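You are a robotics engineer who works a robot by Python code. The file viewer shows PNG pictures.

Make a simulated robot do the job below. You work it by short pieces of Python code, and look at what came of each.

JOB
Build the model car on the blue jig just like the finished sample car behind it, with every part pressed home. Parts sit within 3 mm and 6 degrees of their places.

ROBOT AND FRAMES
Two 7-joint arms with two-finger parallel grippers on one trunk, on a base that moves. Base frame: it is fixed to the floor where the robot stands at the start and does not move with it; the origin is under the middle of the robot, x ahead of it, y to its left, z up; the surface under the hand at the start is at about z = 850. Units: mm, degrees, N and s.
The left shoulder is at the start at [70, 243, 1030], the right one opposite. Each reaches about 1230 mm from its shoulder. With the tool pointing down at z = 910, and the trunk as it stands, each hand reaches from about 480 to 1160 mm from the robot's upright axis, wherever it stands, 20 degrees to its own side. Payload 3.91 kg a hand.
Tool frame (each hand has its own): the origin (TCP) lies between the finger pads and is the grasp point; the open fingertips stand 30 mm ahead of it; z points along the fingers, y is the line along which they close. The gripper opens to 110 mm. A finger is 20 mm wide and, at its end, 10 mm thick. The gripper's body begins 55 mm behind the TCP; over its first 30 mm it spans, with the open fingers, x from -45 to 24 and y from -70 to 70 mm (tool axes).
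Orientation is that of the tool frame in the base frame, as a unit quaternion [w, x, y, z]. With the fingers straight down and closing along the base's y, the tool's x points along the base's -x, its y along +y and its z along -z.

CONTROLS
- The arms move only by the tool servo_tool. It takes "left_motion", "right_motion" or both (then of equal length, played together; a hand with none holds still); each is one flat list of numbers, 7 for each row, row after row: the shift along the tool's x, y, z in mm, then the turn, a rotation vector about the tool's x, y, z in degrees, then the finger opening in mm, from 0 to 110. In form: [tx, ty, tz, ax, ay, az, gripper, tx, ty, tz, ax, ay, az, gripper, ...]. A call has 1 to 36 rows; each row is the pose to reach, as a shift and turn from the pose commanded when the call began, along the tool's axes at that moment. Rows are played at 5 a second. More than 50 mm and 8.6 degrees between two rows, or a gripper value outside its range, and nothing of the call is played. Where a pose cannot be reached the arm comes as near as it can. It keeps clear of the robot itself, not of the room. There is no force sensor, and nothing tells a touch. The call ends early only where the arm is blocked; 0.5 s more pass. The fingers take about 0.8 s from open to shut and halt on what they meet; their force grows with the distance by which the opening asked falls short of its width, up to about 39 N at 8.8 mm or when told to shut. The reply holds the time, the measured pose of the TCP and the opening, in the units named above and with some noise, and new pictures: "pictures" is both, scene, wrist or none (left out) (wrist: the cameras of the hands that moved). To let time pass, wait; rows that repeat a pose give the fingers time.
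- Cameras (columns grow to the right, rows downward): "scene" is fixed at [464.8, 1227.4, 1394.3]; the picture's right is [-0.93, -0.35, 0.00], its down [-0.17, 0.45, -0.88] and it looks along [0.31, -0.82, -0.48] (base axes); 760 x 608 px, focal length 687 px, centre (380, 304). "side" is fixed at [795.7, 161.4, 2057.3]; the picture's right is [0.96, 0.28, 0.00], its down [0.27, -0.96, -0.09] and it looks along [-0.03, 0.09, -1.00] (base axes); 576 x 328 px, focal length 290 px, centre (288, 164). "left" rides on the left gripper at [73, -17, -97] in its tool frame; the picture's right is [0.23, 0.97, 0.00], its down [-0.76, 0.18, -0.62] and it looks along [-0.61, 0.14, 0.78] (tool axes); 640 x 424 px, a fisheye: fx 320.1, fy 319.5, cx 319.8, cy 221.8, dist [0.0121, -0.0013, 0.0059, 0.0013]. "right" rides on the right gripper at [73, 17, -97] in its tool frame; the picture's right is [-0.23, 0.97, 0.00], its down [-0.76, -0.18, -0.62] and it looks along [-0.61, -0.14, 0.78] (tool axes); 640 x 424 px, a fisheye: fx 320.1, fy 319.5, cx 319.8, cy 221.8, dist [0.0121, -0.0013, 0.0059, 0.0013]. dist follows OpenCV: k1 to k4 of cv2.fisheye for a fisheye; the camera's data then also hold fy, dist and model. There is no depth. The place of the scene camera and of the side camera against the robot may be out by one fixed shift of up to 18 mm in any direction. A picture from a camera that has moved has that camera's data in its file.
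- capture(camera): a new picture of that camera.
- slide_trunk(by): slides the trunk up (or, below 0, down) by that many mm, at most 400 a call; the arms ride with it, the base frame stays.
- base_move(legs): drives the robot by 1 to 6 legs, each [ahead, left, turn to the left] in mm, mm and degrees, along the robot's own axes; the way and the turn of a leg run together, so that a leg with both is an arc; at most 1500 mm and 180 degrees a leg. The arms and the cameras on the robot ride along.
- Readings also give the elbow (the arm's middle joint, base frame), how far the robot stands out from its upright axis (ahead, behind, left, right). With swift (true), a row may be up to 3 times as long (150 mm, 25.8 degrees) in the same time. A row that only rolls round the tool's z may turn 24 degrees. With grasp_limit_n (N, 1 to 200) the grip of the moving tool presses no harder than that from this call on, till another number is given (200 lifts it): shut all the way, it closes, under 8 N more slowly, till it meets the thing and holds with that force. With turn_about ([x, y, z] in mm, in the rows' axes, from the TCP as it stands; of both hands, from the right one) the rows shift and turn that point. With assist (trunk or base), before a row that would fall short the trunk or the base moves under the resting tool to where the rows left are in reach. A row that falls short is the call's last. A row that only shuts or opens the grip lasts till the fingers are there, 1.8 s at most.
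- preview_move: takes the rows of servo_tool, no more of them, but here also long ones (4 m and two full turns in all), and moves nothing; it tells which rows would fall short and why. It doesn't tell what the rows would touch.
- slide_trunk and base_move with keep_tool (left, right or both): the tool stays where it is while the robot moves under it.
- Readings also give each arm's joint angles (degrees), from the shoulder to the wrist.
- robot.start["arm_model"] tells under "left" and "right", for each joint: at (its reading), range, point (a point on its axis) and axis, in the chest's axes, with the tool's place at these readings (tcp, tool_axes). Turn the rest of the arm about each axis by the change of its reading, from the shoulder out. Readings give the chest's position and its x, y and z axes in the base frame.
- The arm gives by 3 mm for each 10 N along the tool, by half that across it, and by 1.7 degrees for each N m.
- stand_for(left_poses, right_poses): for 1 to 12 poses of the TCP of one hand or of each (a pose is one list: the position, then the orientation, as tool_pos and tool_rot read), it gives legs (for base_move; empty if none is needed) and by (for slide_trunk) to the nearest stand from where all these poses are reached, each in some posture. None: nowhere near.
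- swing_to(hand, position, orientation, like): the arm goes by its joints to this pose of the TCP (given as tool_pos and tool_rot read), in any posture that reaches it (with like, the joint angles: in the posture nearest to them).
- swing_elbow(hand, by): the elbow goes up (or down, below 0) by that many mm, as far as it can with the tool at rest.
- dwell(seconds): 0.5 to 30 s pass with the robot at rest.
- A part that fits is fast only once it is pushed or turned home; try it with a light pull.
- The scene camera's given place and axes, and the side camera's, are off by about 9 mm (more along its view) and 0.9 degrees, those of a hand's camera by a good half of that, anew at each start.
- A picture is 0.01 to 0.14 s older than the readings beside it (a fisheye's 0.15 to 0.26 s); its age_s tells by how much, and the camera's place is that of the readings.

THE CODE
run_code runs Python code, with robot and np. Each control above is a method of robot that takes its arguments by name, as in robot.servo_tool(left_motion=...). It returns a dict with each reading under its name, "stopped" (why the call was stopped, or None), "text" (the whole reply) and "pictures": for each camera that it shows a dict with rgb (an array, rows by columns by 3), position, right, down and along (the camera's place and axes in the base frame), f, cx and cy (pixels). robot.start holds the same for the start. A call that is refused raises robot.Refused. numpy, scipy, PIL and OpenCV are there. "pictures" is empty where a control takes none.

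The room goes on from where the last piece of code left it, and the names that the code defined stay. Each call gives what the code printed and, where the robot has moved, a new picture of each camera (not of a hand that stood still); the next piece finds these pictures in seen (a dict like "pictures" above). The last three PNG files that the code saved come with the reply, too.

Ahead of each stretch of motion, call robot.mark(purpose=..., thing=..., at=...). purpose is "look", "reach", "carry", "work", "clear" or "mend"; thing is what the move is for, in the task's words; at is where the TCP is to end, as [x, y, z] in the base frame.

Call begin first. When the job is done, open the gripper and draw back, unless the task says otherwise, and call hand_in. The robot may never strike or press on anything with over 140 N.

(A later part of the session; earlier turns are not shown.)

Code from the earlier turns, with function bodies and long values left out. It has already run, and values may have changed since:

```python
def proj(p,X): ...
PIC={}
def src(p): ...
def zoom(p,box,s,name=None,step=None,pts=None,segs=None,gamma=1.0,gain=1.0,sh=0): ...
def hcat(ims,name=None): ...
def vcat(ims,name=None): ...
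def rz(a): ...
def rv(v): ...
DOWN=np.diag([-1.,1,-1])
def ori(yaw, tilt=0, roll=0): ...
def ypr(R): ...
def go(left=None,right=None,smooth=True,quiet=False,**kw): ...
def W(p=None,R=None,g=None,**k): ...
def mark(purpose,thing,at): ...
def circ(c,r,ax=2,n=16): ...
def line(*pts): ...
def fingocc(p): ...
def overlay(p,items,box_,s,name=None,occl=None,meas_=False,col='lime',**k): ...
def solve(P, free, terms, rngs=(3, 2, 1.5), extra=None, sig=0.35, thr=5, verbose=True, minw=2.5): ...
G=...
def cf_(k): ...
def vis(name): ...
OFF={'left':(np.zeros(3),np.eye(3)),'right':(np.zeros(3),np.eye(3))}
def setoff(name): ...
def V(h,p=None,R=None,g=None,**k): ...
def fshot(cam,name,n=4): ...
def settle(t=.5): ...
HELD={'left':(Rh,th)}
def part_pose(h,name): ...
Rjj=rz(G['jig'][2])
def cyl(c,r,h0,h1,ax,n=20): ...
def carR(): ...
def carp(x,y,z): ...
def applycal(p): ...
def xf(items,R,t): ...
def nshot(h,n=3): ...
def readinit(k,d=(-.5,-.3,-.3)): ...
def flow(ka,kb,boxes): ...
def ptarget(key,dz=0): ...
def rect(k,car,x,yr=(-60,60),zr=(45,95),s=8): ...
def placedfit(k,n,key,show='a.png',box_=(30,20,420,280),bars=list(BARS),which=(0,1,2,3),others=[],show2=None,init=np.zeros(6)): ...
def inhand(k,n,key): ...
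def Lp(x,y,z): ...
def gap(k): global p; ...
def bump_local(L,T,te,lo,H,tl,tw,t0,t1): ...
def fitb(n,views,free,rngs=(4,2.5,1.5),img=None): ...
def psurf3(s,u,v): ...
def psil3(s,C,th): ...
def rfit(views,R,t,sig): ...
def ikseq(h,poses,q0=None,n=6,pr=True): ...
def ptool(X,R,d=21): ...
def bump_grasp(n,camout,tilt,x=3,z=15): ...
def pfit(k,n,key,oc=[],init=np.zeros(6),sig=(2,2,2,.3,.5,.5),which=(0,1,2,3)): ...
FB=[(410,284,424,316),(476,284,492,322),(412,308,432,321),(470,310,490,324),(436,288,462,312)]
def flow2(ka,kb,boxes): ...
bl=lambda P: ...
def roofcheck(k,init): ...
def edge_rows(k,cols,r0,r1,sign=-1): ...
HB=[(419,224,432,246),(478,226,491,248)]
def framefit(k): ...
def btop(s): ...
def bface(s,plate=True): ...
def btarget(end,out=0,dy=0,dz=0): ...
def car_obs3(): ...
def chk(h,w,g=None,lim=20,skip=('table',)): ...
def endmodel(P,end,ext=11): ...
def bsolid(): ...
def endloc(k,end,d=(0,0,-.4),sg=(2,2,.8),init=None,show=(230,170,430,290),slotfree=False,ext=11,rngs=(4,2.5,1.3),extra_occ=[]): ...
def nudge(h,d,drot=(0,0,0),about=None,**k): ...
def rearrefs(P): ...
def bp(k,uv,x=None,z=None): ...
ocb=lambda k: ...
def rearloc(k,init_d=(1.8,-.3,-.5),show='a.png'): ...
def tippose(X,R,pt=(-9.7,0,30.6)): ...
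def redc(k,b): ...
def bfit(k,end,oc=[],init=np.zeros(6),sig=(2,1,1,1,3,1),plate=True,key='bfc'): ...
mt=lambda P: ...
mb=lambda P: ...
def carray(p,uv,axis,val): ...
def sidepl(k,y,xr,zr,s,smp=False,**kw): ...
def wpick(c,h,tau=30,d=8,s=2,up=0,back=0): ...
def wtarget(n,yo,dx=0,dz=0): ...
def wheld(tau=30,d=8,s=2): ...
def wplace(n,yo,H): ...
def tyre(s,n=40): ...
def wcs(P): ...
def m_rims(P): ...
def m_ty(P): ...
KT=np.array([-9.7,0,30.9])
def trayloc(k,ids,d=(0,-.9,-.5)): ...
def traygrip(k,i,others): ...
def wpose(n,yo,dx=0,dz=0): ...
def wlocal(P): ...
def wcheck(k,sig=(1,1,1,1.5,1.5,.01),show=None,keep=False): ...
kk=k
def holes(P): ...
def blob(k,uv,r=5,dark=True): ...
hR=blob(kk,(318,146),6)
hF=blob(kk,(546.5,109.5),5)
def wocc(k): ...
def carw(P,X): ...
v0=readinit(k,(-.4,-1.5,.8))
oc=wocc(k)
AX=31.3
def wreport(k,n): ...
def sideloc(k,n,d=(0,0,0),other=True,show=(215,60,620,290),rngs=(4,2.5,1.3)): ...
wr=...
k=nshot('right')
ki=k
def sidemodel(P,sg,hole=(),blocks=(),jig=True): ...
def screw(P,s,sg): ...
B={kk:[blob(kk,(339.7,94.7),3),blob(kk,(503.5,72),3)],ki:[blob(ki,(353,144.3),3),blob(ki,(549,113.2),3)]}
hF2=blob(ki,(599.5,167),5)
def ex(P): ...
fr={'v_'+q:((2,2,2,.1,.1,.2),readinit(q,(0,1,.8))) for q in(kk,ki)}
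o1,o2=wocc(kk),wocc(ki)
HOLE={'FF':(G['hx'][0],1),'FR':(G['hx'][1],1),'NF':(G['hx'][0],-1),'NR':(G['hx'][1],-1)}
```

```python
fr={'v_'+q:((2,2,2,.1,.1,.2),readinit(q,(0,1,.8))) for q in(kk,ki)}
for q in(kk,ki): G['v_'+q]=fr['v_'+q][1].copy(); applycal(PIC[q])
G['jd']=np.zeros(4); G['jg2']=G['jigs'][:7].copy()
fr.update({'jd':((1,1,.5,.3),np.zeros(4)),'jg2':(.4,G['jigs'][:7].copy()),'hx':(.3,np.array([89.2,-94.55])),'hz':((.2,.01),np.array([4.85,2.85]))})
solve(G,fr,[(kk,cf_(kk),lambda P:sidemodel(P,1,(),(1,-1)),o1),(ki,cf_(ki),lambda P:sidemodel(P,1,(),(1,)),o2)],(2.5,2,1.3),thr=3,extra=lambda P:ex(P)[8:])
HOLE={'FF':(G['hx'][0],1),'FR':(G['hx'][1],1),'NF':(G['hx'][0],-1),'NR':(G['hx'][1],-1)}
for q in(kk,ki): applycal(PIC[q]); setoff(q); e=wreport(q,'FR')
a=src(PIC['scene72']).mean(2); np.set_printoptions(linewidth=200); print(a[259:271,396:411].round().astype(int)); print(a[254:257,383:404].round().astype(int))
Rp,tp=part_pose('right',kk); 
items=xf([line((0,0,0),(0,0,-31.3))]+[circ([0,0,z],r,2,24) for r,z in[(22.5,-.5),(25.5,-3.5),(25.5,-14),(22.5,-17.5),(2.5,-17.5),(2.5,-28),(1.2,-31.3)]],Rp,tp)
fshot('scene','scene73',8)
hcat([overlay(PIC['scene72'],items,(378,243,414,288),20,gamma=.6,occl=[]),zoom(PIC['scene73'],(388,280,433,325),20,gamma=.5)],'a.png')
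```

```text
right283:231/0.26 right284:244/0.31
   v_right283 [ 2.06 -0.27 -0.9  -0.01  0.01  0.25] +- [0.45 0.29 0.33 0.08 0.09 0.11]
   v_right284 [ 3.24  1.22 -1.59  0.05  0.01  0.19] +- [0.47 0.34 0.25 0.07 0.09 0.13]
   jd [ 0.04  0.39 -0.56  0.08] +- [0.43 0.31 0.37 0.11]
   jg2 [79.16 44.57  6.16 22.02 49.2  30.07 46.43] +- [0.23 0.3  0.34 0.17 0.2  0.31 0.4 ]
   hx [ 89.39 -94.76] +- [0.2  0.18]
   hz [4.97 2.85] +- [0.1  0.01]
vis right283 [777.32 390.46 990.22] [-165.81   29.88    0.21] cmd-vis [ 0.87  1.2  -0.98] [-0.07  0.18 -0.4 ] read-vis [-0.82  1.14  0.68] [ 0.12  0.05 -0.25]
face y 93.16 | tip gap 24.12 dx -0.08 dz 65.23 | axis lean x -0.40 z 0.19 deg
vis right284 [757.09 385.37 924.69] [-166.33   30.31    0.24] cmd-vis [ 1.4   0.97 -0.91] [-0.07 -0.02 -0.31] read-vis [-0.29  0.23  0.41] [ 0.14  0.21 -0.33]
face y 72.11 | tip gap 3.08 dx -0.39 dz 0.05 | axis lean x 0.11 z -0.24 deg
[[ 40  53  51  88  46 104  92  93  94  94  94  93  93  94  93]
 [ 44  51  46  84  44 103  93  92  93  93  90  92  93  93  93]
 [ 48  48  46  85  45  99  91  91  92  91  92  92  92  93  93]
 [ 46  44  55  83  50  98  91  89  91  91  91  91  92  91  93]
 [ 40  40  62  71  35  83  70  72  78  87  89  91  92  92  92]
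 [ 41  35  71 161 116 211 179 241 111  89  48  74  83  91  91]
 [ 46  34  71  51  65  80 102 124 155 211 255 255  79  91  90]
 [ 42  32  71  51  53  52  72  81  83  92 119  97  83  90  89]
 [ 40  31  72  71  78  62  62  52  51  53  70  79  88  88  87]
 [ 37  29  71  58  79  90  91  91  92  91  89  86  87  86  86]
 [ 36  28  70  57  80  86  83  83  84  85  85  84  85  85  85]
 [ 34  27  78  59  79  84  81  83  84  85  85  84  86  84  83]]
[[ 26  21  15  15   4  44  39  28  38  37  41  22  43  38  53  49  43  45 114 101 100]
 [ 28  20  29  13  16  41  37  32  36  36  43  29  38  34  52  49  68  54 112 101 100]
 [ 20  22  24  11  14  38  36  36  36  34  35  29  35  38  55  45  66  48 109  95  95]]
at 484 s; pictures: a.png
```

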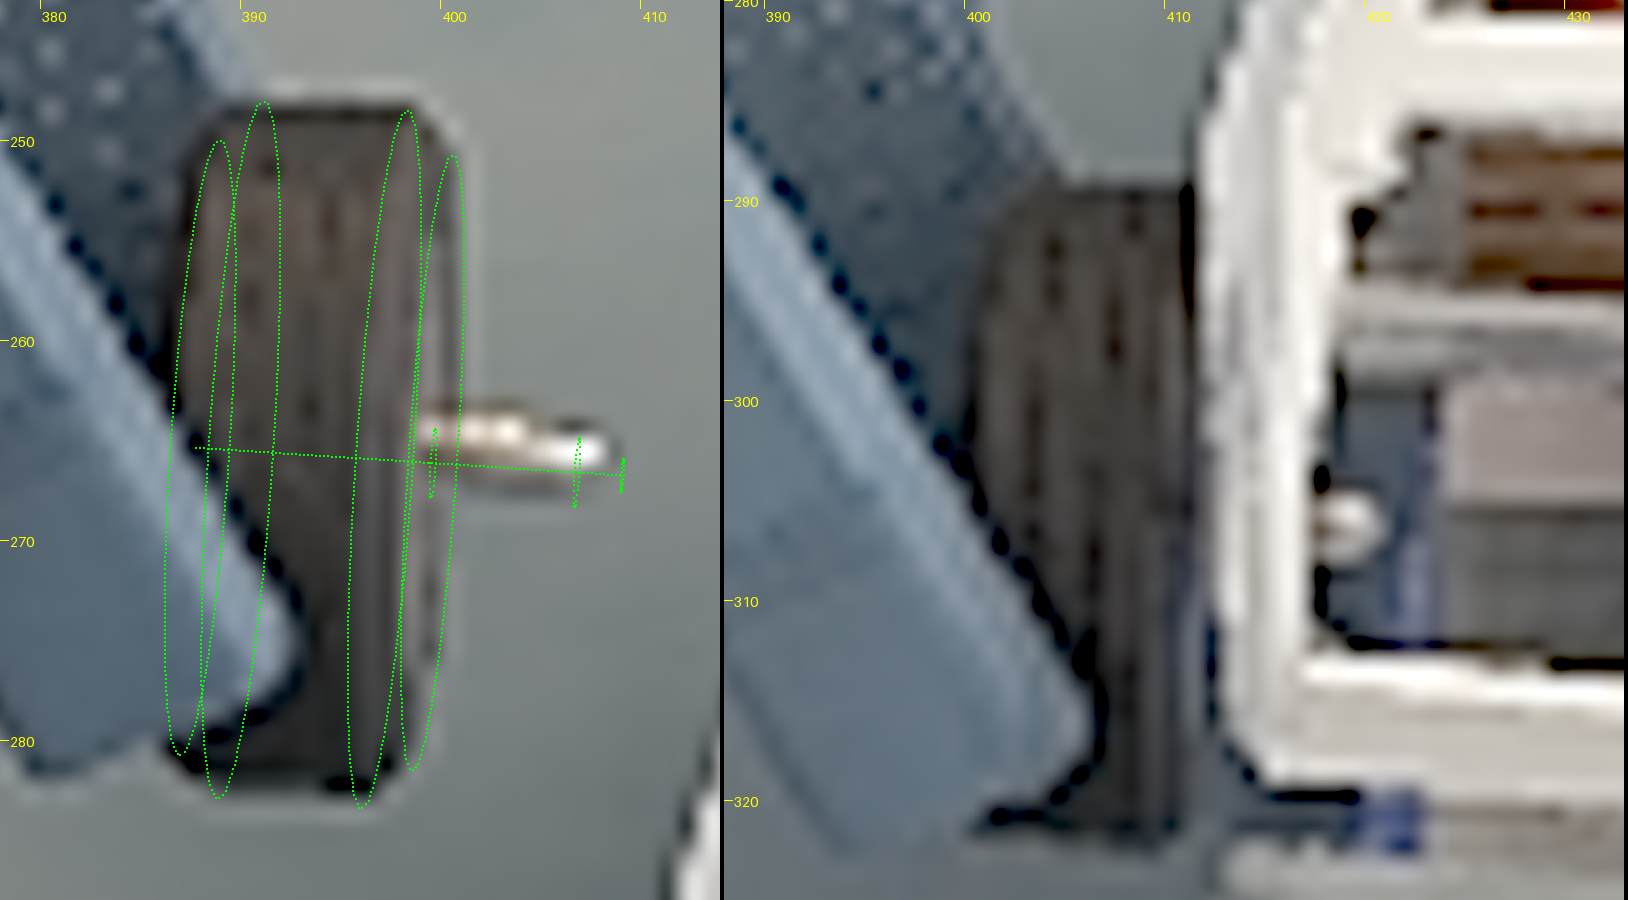

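```python
AX=30.6
mark('work','wheel',wpose('FR',63.5)[0])
go(right=[nudge('right',[.4,-7,0],v=2.4)]); settle()
k=nshot('right'); print(k); e=sideloc(k,'FR',d=(-.4,.5,.5),show=None,rngs=(3,2,1.3)); wcheck(k)
fshot('scene','scene74',8); flow2('scene73','scene74',FB[:4]+[(385,292,403,320)])
hcat([zoom(PIC[k],(240,135,420,290),5,gamma=.6),zoom(PIC['scene74'],(388,280,433,325),17.2,gamma=.5)],'a.png')
```

```text
right [751.9 381.9 924.8] [-166.56   30.37    0.04] w 49.4 | err [ 0.11 -2.37  1.03] [ 0.22  0.12 -0.02] | q [ 110.  -15. -109.   67.  -36.   92.   59.]
right285
right285:260/0.30
   v_right285 [ 2.68  1.14 -0.91  0.1  -0.01  0.3 ] +- [0.39 0.19 0.21 0.07 0.08 0.12]
vis right285 [751.34 383.34 924.11] [-166.33   30.35    0.21] cmd-vis [ 0.44  0.94 -0.35] [-0.09 -0.07 -0.28] read-vis [ 0.46 -1.34  0.59] [ 0.12  0.16 -0.31]
face y 66.04 | tip gap -2.30 dx 0.18 dz -0.48 | axis lean x 0.13 z -0.29 deg
right285:72/0.13
   h [ 0.22 -0.01 -0.24  0.13  0.52  0.  ] +- [0.22 0.09 0.46 0.69 0.63 0.01]
(410, 284) [ 0.03 -0.08] 0.994
(476, 284) [ 0.01 -0.02] 1.0
(412, 308) [0.04 0.  ] 0.997
(470, 310) [ 0.   -0.01] 1.0
(385, 292, 403, 320) fail
at 485 s; pictures: scene, right, side, a.png
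```

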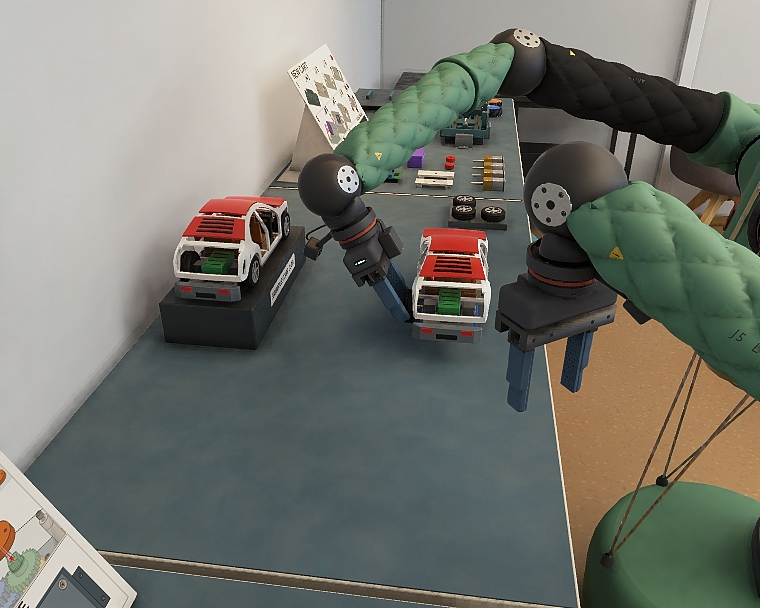

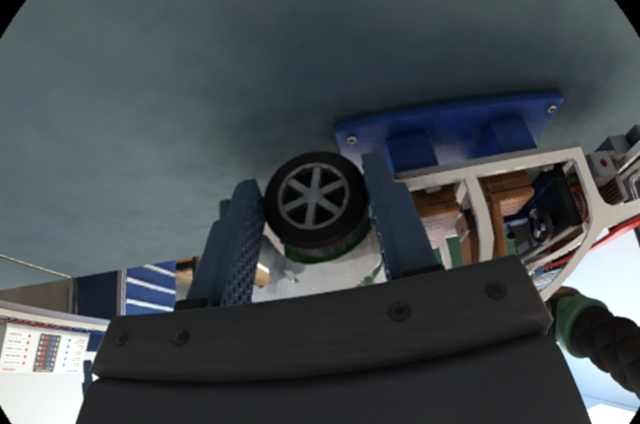

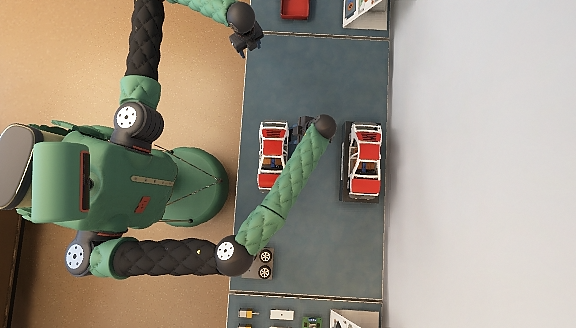

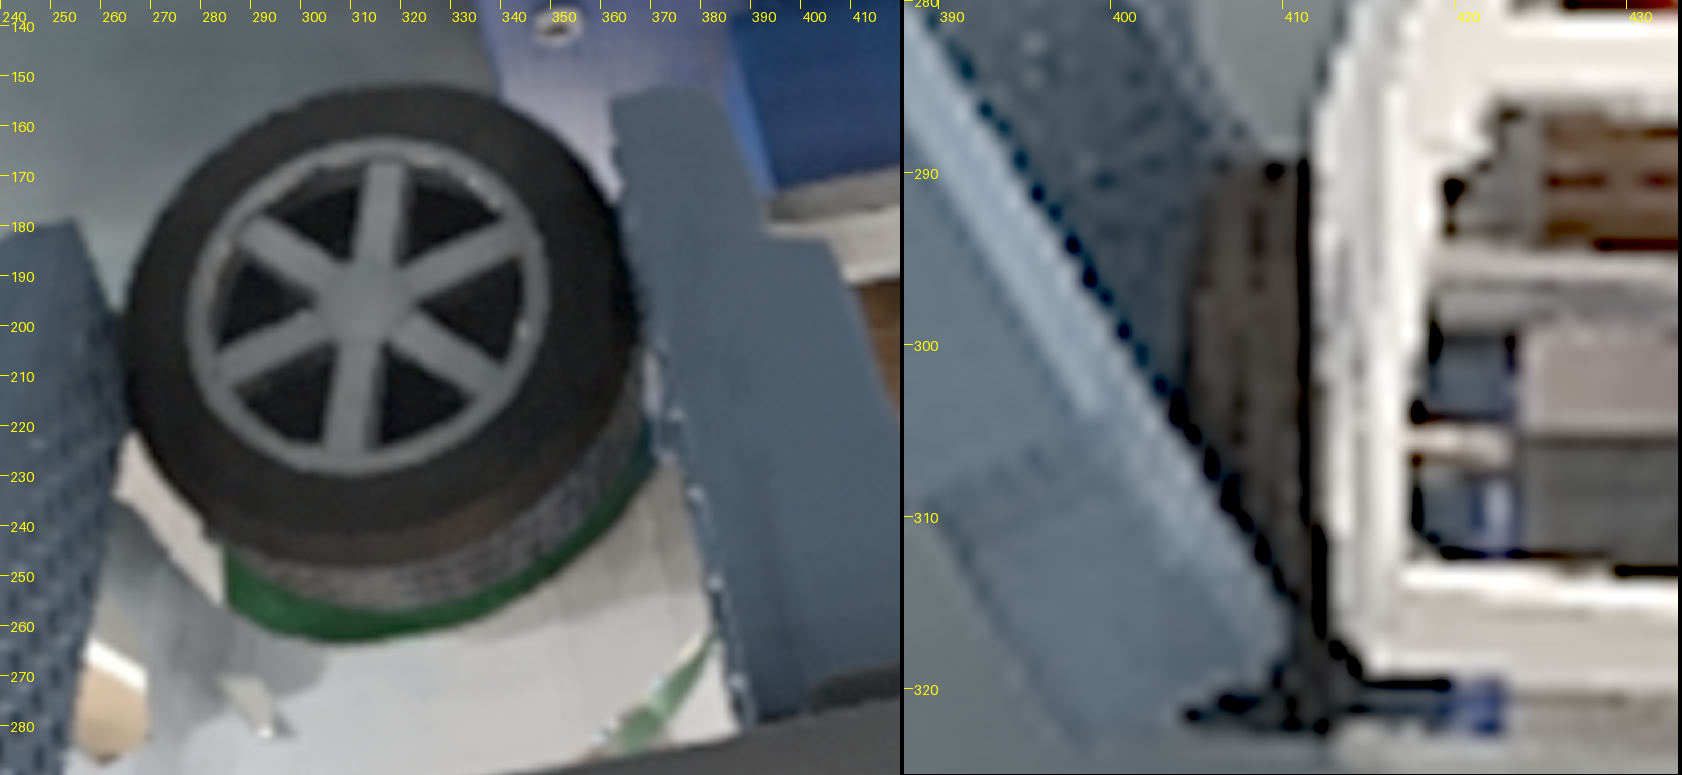

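```python
go(right=[nudge('right',[0,-4,0],v=2)]); settle()
k=nshot('right'); print(k); e=sideloc(k,'FR',d=(-.4,.5,.5),show=None,rngs=(3,2,1.3)); wcheck(k)
fshot('scene','scene75',8); flow2('scene73','scene75',FB[:4]+HB)
hcat([zoom(PIC[k],(240,135,420,290),5,gamma=.6),zoom(PIC['scene75'],(388,280,433,325),17.2,gamma=.5)],'a.png')
```

```text
right [747.7 383.9 925.2] [-166.21   30.27    0.08] w 49.4 | err [-0.2   0.58  1.43] [0.21 0.01 0.34] | q [ 110.  -15. -109.   68.  -36.   91.   59.]
right286
right286:256/0.30
   v_right286 [ 2.07  0.97 -2.26  0.02  0.03  0.24] +- [0.38 0.19 0.21 0.07 0.08 0.12]
vis right286 [748.18 383.26 924.55] [-166.07   30.14    0.13] cmd-vis [-0.28  0.06 -0.79] [-0.2   0.12 -0.5 ] read-vis [-0.58  0.64  0.65] [ 0.01  0.13 -0.16]
face y 63.02 | tip gap -5.32 dx -0.34 dz -0.21 | axis lean x -0.09 z -0.07 deg
right286:72/0.13
   h [ 0.24 -0.02 -0.28  0.17  0.45  0.  ] +- [0.23 0.09 0.46 0.68 0.64 0.01]
(410, 284) [ 0.12 -0.01] 0.986
(476, 284) [ 0.11 -0.04] 0.994
(412, 308) [0.28 0.02] 0.986
(470, 310) [0.13 0.02] 0.993
(419, 224) [-0.02  0.02] 0.998
(478, 226) [-0.01 -0.14] 0.997
at 486 s; pictures: scene, right, side, a.png
```

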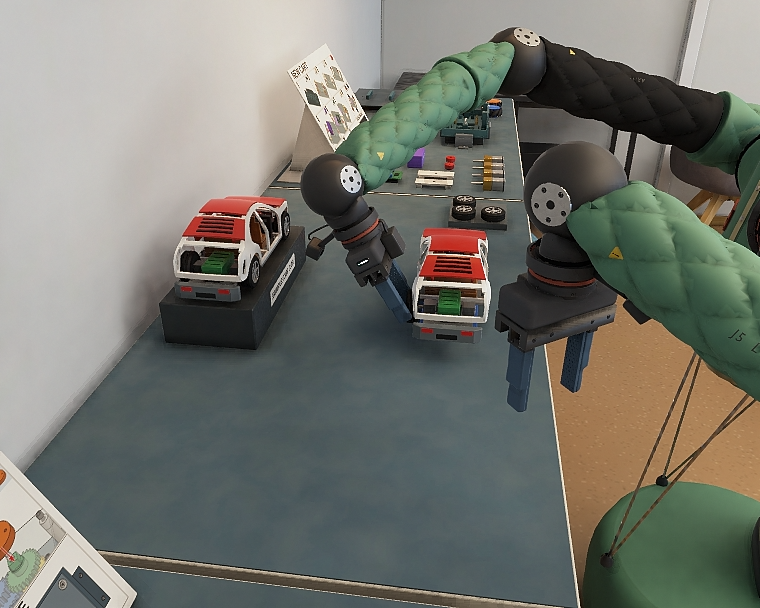

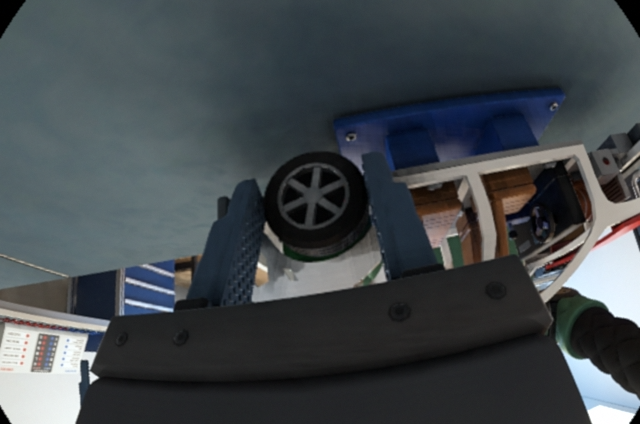

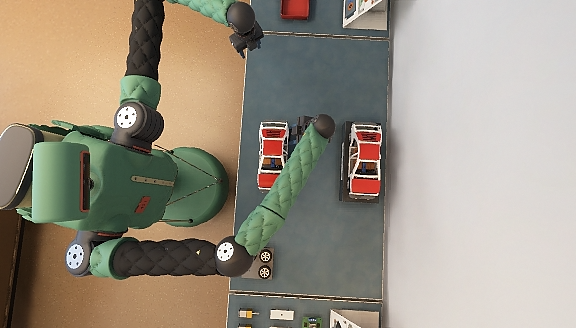

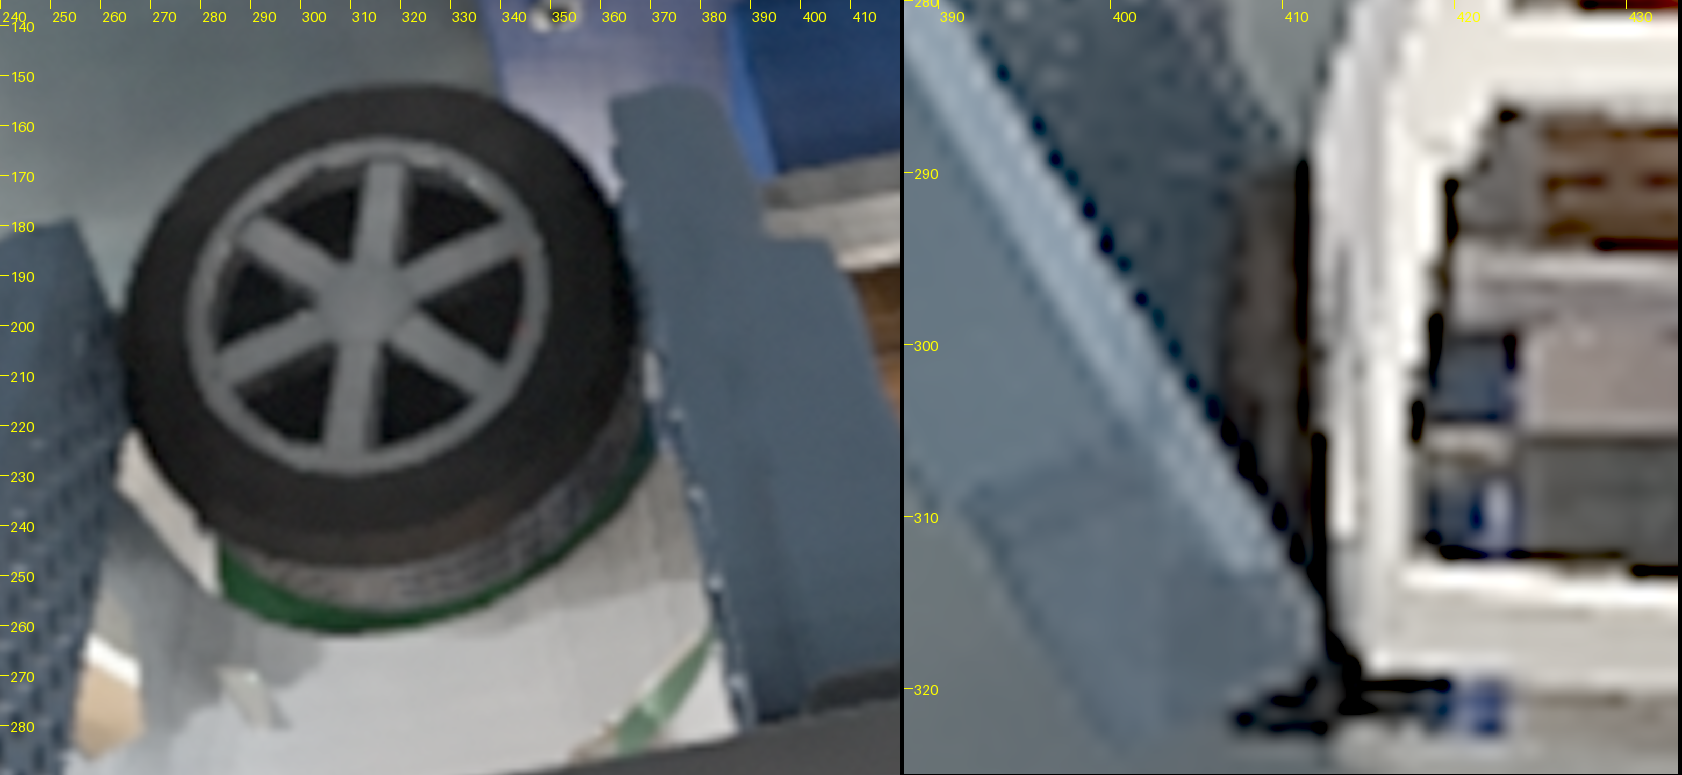

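```python
Rh,th=HELD['right']; mouth=th-Rh[:,2]*27
go(right=[nudge('right',[0,-1.8,0],(0,0,5),about=mouth,n=4)]); settle()
k=nshot('right'); print(k); e=sideloc(k,'FR',d=(-.4,.5,.5),show=None,rngs=(3,2,1.3)); wcheck(k)
fshot('scene','scene76',8); flow2('scene73','scene76',FB[:4]+HB)
hcat([zoom(PIC[k],(240,135,420,290),5,gamma=.6),zoom(PIC['scene76'],(388,280,433,325),17.2,gamma=.5)],'a.png')
```

```text
right [744.  385.3 924.9] [-161.85   30.34    0.33] w 49.4 | err [-1.18 -1.13  1.14] [-0.01  0.03 -0.17] | q [ 110.  -16. -108.   67.  -37.   94.   56.]
right287
right287:251/0.30
   v_right287 [ 2.41  0.58 -2.24  0.08 -0.06  0.17] +- [0.41 0.2  0.23 0.07 0.08 0.12]
vis right287 [744.56 385.54 924.23] [-161.55   30.31    0.49] cmd-vis [ 0.62  0.9  -0.47] [ 0.14  0.04 -0.21] read-vis [-1.06  0.46  1.27] [ 0.05  0.2  -0.12]
face y 60.01 | tip gap -8.22 dx 0.44 dz -0.40 | axis lean x -4.78 z -0.24 deg
right287:72/0.13
   h [ 0.27  0.02 -0.34  0.13  0.42  0.  ] +- [0.23 0.1  0.46 0.7  0.64 0.01]
(410, 284) [-0.05 -0.05] 0.976
(476, 284) [-0.06 -0.05] 0.997
(412, 308) [ 0.02 -0.01] 0.996
(470, 310) [-0.07 -0.06] 0.996
(419, 224) [-0.   -0.05] 0.996
(478, 226) [ 0.02 -0.11] 0.998
at 488 s; pictures: scene, right, side, a.png
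```

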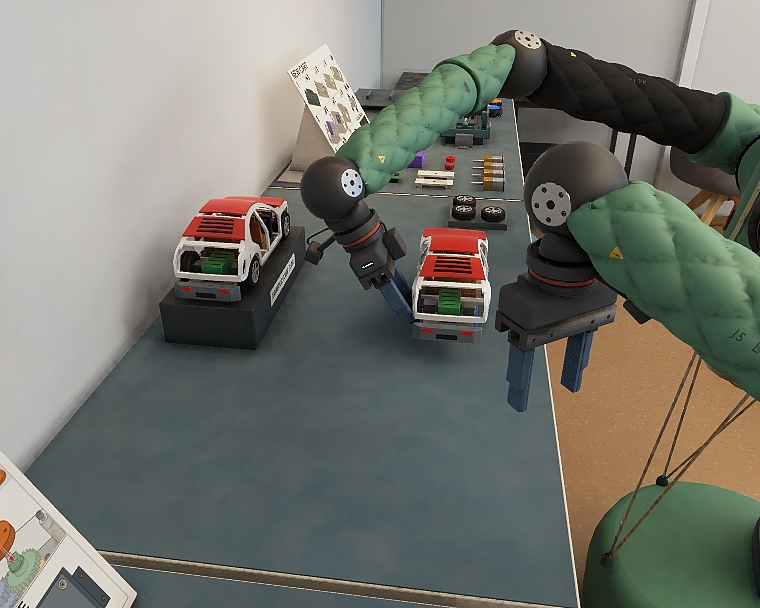

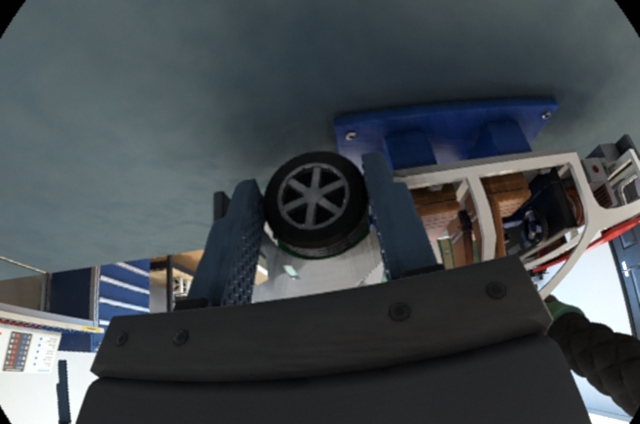

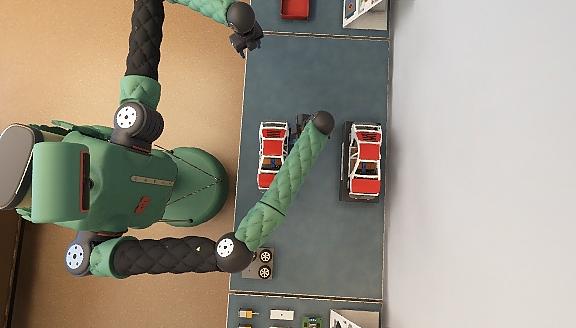

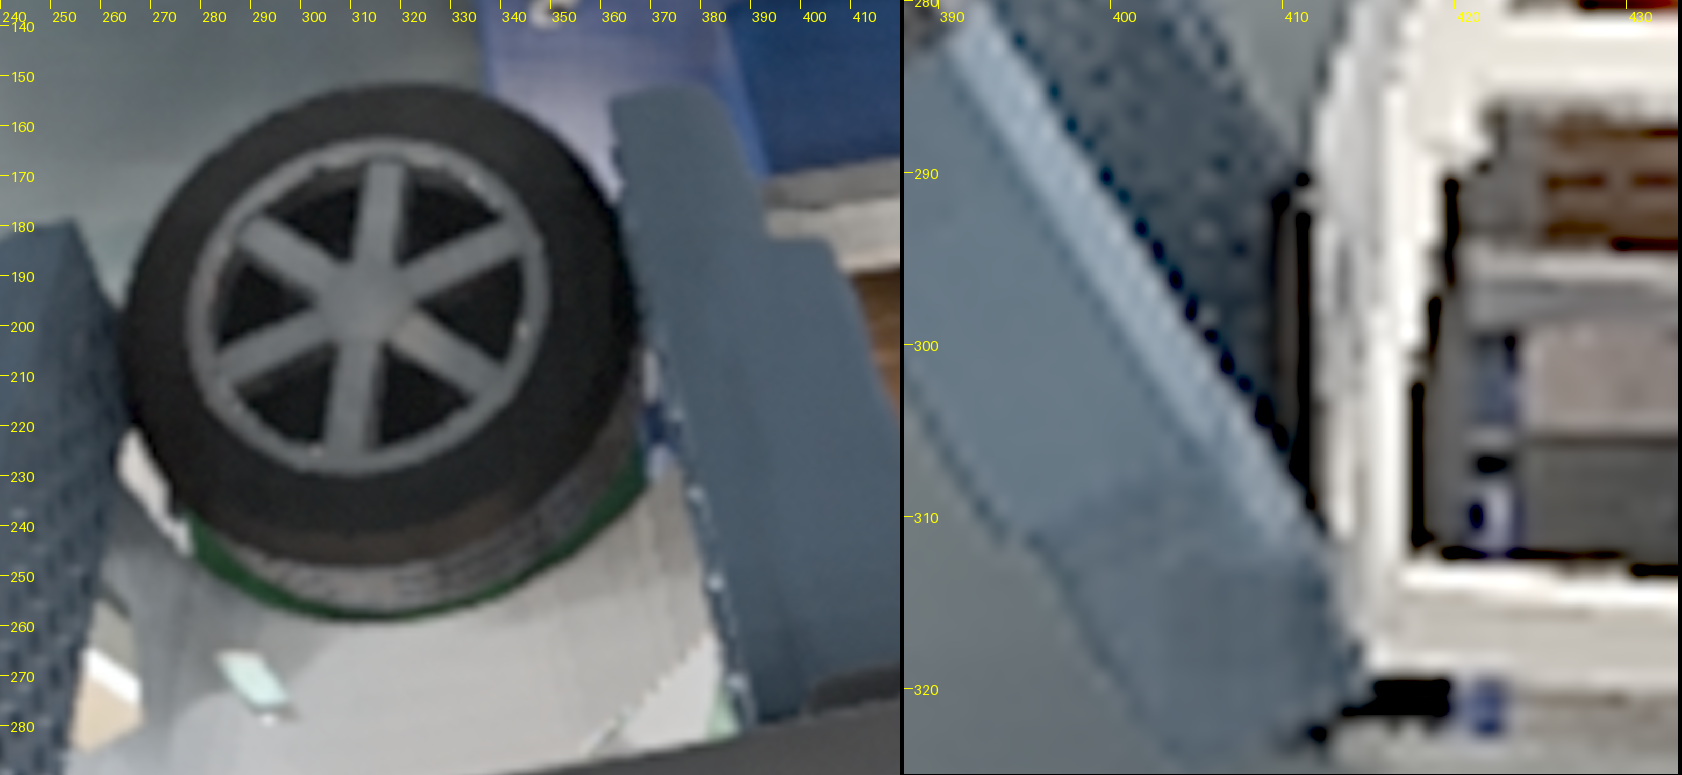

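```python
def wpush(n,y,dz=0,dx=0,tau=30):
    x,sg=HOLE[n]; R=ori(ypr(carR()@DOWN)[0]+(-90 if sg>0 else 90),tau); return carp(x+dx,sg*y,4.9+dz)-R@np.array([KT[0],-.5,KT[2]]),R
print(wpush('FR',68)[0],ypr(wpush('FR',68)[1]))
mark('clear','wheel',wpush('FR',68)[0])
go(right=[W(g=53.5,n=3)],smooth=False,grasp_limit_n=5)
k=nshot('right'); print(k); wcheck(k,sig=(4,2,2,8,8,.01))
fshot('scene','scene77',8); flow2('scene73','scene77',FB[:4]+HB)
hcat([zoom(PIC[k],(240,135,420,290),5,gamma=.6),zoom(PIC['scene77'],(388,280,433,325),17.2,gamma=.5)],'a.png')
```

```text
[761.71 386.05 927.02] [-166.2   30.     0. ]
right [746.  386.2 925.6] [-161.25   30.05   -0.15] w 53.2 | err [ 0.82 -0.23  1.84] [ 0.47 -0.11  0.19] | q [ 110.  -16. -108.   67.  -38.   93.   55.]
right288
right288:32/0.59
   h [ 0.41 -0.95 -0.41  3.69  3.96  0.  ] +- [0.93 0.14 1.9  2.59 1.57 0.01]
(410, 284) [-0.93 -0.4 ] 0.936
(476, 284) [-0.98 -0.13] 0.987
(412, 308) [-0.86 -0.4 ] 0.97
(470, 310) [-0.98 -0.1 ] 0.984
(419, 224) [ 0.13 -0.25] 0.924
(478, 226) [ 0.35 -0.1 ] 0.98
at 490 s; pictures: scene, right, side, a.png
```

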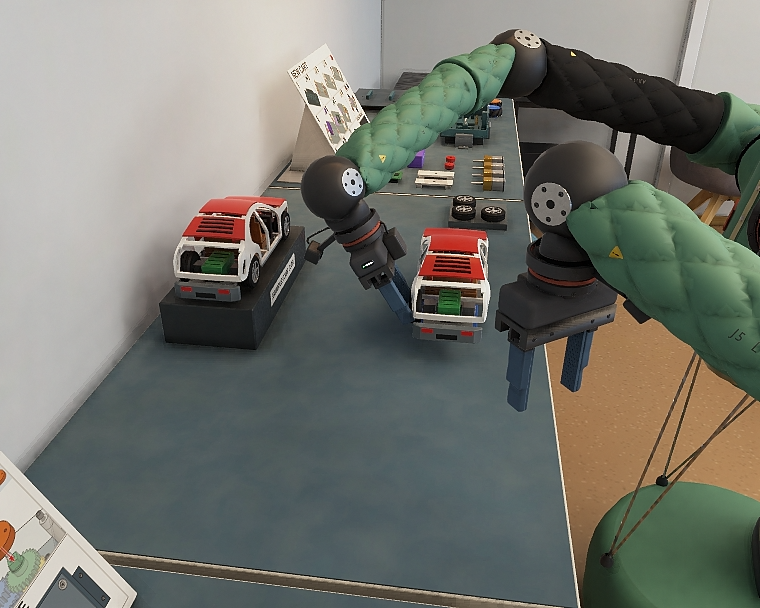

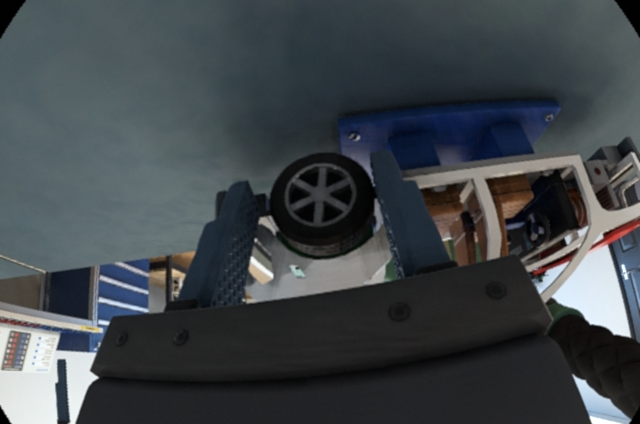

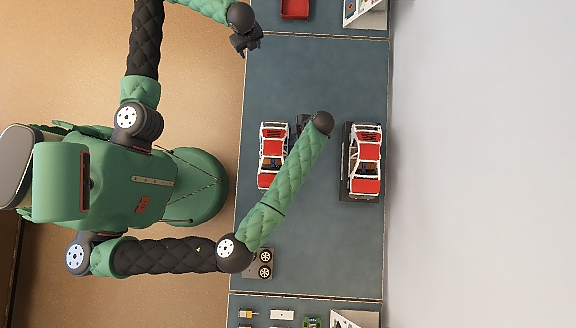

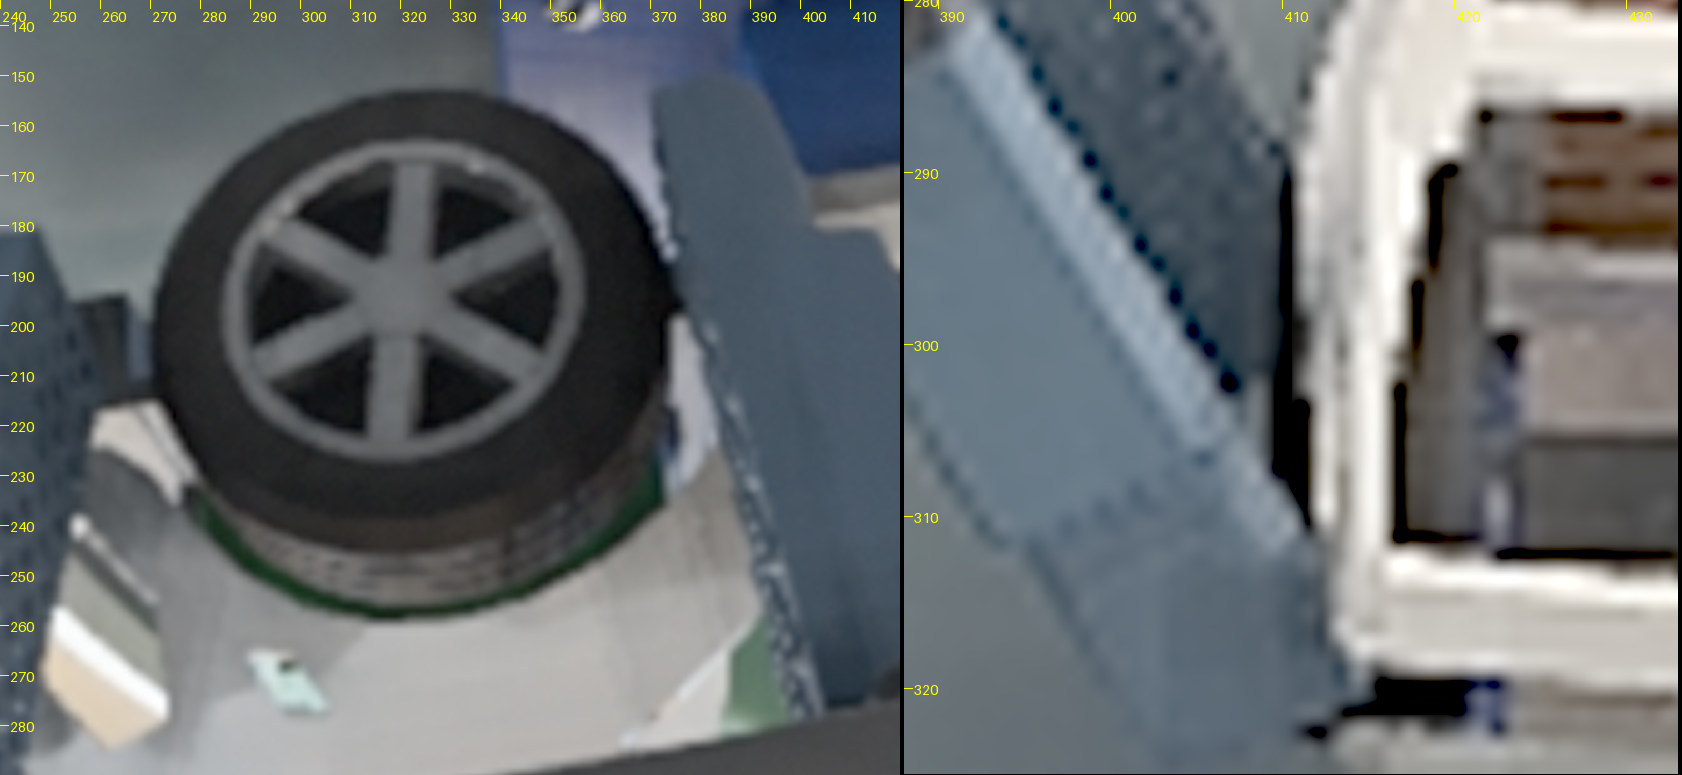

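```python
OFF['right']=(np.array([.8,.8,-.7]),rz(-.3))
go(right=[nudge('right',[0,9,0],v=5),V('right',*wpush('FR',69),v=7)],smooth=False,quiet=True)
mark('reach','wheel',wpush('FR',66)[0])
ko=nshot('right',1)
go(right=[W(g=0,n=3)],smooth=False,grasp_limit_n=200); settle()
k=nshot('right'); print(k)
def camloc(k,n,d=(-.4,.5,.5),other=True,rngs=(4,2.5,1.3),wy=58):
    x,sg=HOLE[n]; v0=readinit(k,d); G['v_'+k]=v0.copy(); applycal(PIC[k]); oc=fingocc(PIC[k])+xf([cyl((0,0),26,-16,0,2,24)],*wtarget(n,wy)); ob=(-np.sign(x),) if other else ()
    if not other: oc+=xf([cyl((0,0),26,-16,0,2,24)],*wtarget(n[0]+('F' if n[1]=='R' else 'R'),57))
    solve(G,{'v_'+k:((2,2,2,.1,.1,.2),v0)},[(k,cf_(k),lambda P:sidemodel(P,sg,ob,ob),oc)],rngs,thr=3); applycal(PIC[k]); setoff(k)
    t,R=vis(k); c=(t+R@np.array([KT[0],-.5,KT[2]])-G['car'][:3])@carR(); print('corner dx %.2f y %.2f dz %.2f'%(c[0]-x,sg*c[1],c[2]-4.9)); return c
def wfit(k,n,y0=58,show=None,lean=(3,3),rngs=(5,3,2,1.3),init=None):
    # wheel on its axle: pivots about the hole's middle ; params: face y, lean about local x, local y
    Rt,tt=wtarget(n,0); G['wf']=np.array([y0,0,0,0,0.]) if init is None else np.array(init,float)
    def pose(P):
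        y,a,b,u,v=P['wf']; R=Rt@rv(np.array([a,b,0])); return R,tt+Rt@[u,v,34]+R[:,2]*(y-34)
    mf=lambda P:xf(wlocal(P),*pose(P))
    solve(G,{'wf':((4,*lean,.2,.2),np.array([y0,0,0,0,0.]))},[(k,cf_(k),mf,True)],rngs,thr=3)
    if show: return overlay(PIC[k],mf(G),show,1000,'a.png',gamma=.5)
camloc(k,'FR'); wfit(k,'FR',60,show=(230,130,420,290),lean=(6,6))
```

```text
right [761.9 386.9 926.9] [-166.74   30.14    0.24] w 0.0 | err [-1.59 -0.19  0.58] [-0.23  0.09 -0.12] | q [ 110.  -16. -110.   65.  -36.   93.   58.]
right290
right290:252/0.31
   v_right290 [ 3.06 -0.35 -1.89  0.03 -0.    0.22] +- [0.41 0.21 0.21 0.07 0.08 0.13]
vis right290 [763.47 386.78 927.23] [-166.56   30.18    0.35] cmd-vis [ 0.01  0.31 -0.91] [ 0.34 -0.11 -0.11] read-vis [-1.57  0.12 -0.33] [ 0.11 -0.02 -0.23]
corner dx -0.25 y 69.81 dz 0.29
right290:4/0.09
   wf [60.59 -0.82  0.61  0.    0.  ] +- [2.97 2.78 4.63 0.2  0.2 ]
at 493 s; pictures: scene, right, side, a.png
```

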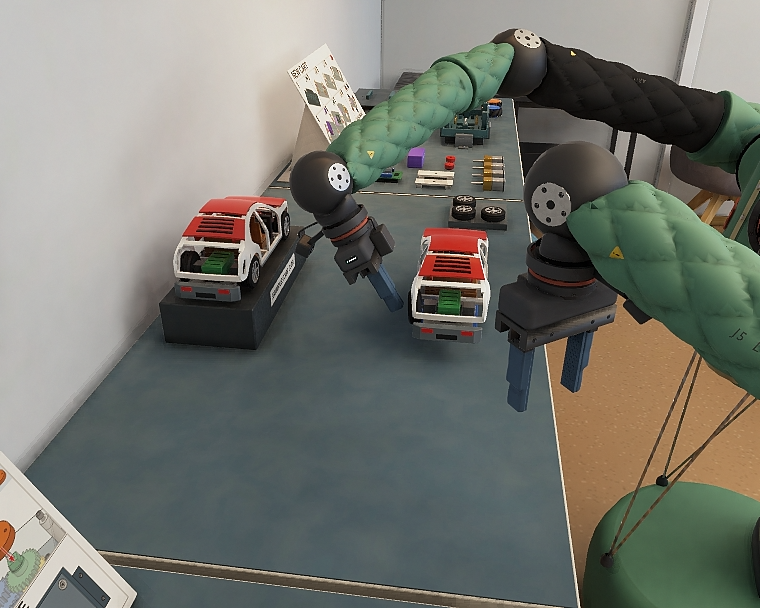

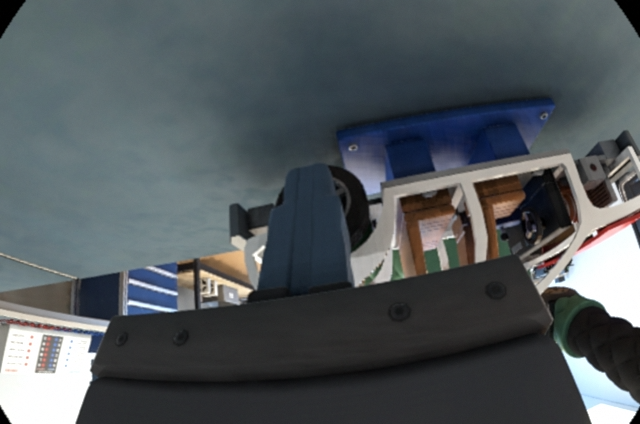

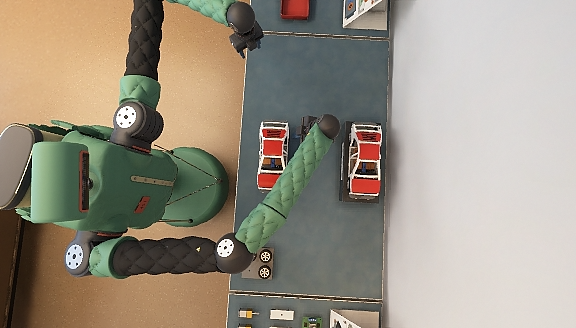

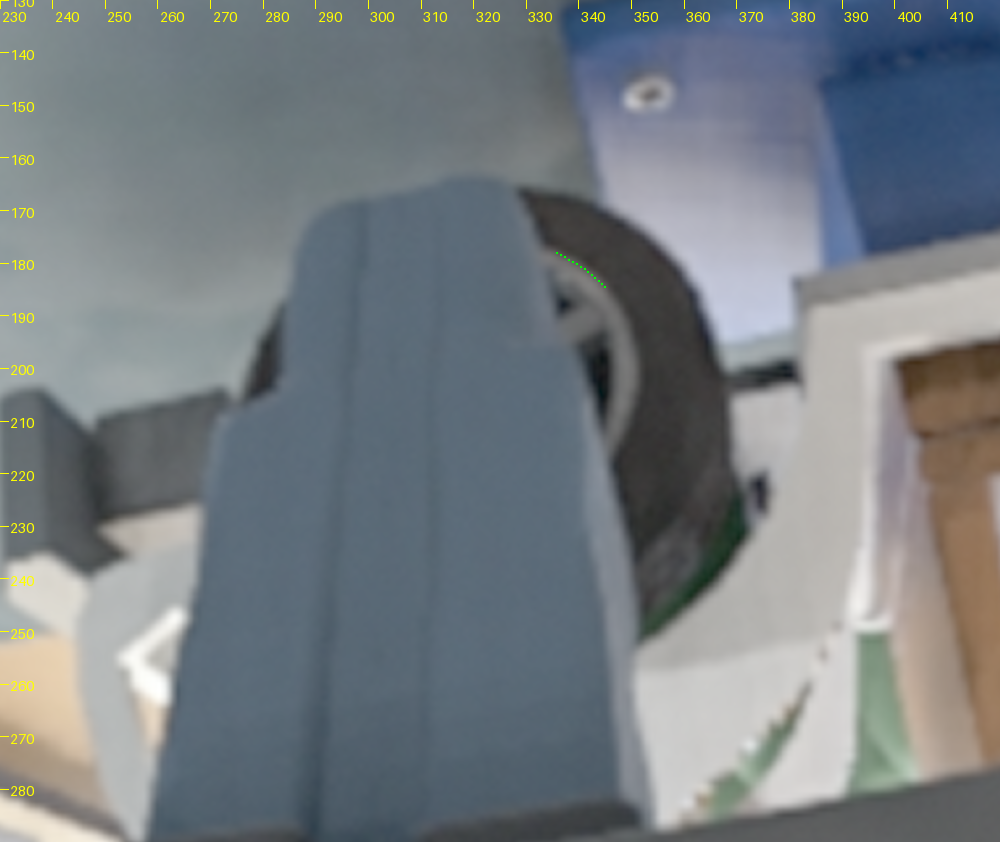

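```python
camloc(ko,'FR'); wfit(ko,'FR',60,lean=(6,6)); setoff(k)
fshot('scene','scene78',8)
mark('work','wheel',wpush('FR',57)[0])
go(right=[V('right',*wpush('FR',62),v=5),V('right',*wpush('FR',55.5,dz=-.4),v=2.2)],smooth=False); settle()
k=nshot('right'); camloc(k,'FR')
fshot('scene','scene79',8); flow2('scene78','scene79',FB+[(425,325,475,342)])
hcat([zoom(PIC[s],(388,280,433,330),15,gamma=.5) for s in('scene78','scene79')],'a.png')
```

```text
right289:237/0.40
   v_right289 [ 1.32  1.22 -1.49  0.23  0.18  0.9 ] +- [0.41 0.23 0.22 0.07 0.08 0.13]
vis right289 [762.58 386.75 927.36] [-165.65   30.01   -0.  ] cmd-vis [ 0.9   0.34 -1.04] [ 0.   -0.01 -0.85] read-vis [-1.18 -0.25 -0.46] [-0.08 -0.02 -0.89]
corner dx -0.24 y 69.00 dz 0.34
right289:65/0.19
   wf [59.67 -1.36  3.99 -0.03  0.  ] +- [0.3  0.43 0.37 0.19 0.18]
vis right290 [763.47 386.78 927.23] [-166.56   30.18    0.35] cmd-vis [ 0.01  0.31 -0.91] [ 0.34 -0.11 -0.11] read-vis [-1.57  0.12 -0.33] [ 0.11 -0.02 -0.23]
right [750.9 382.4 928.1] [-166.62   29.47   -0.31] w 0.0 | err [ 1.31 -0.98  2.4 ] [ 0.05 -0.34 -0.46] | q [ 111.  -15. -109.   68.  -36.   90.   59.]
right291:280/0.28
   v_right291 [ 2.81 -0.52 -2.05  0.04 -0.03  0.16] +- [0.37 0.17 0.2  0.07 0.08 0.12]
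vis right291 [751.79 381.98 927.19] [-166.35   29.42   -0.28] cmd-vis [-2.21  1.4  -1.48] [-0.03  0.39  0.17] read-vis [-0.99  0.32  1.11] [ 0.06 -0.06 -0.18]
corner dx 1.38 y 57.62 dz -0.06
(410, 284) [0.06 0.07] 0.989
(476, 284) [ 0.01 -0.02] 0.999
(412, 308) [0.02 0.01] 0.996
(470, 310) [0.01 0.05] 0.999
(436, 288) [0.1  0.01] 0.99
(425, 325) [0.   0.01] 1.0
at 495 s; pictures: scene, right, side, a.png
```

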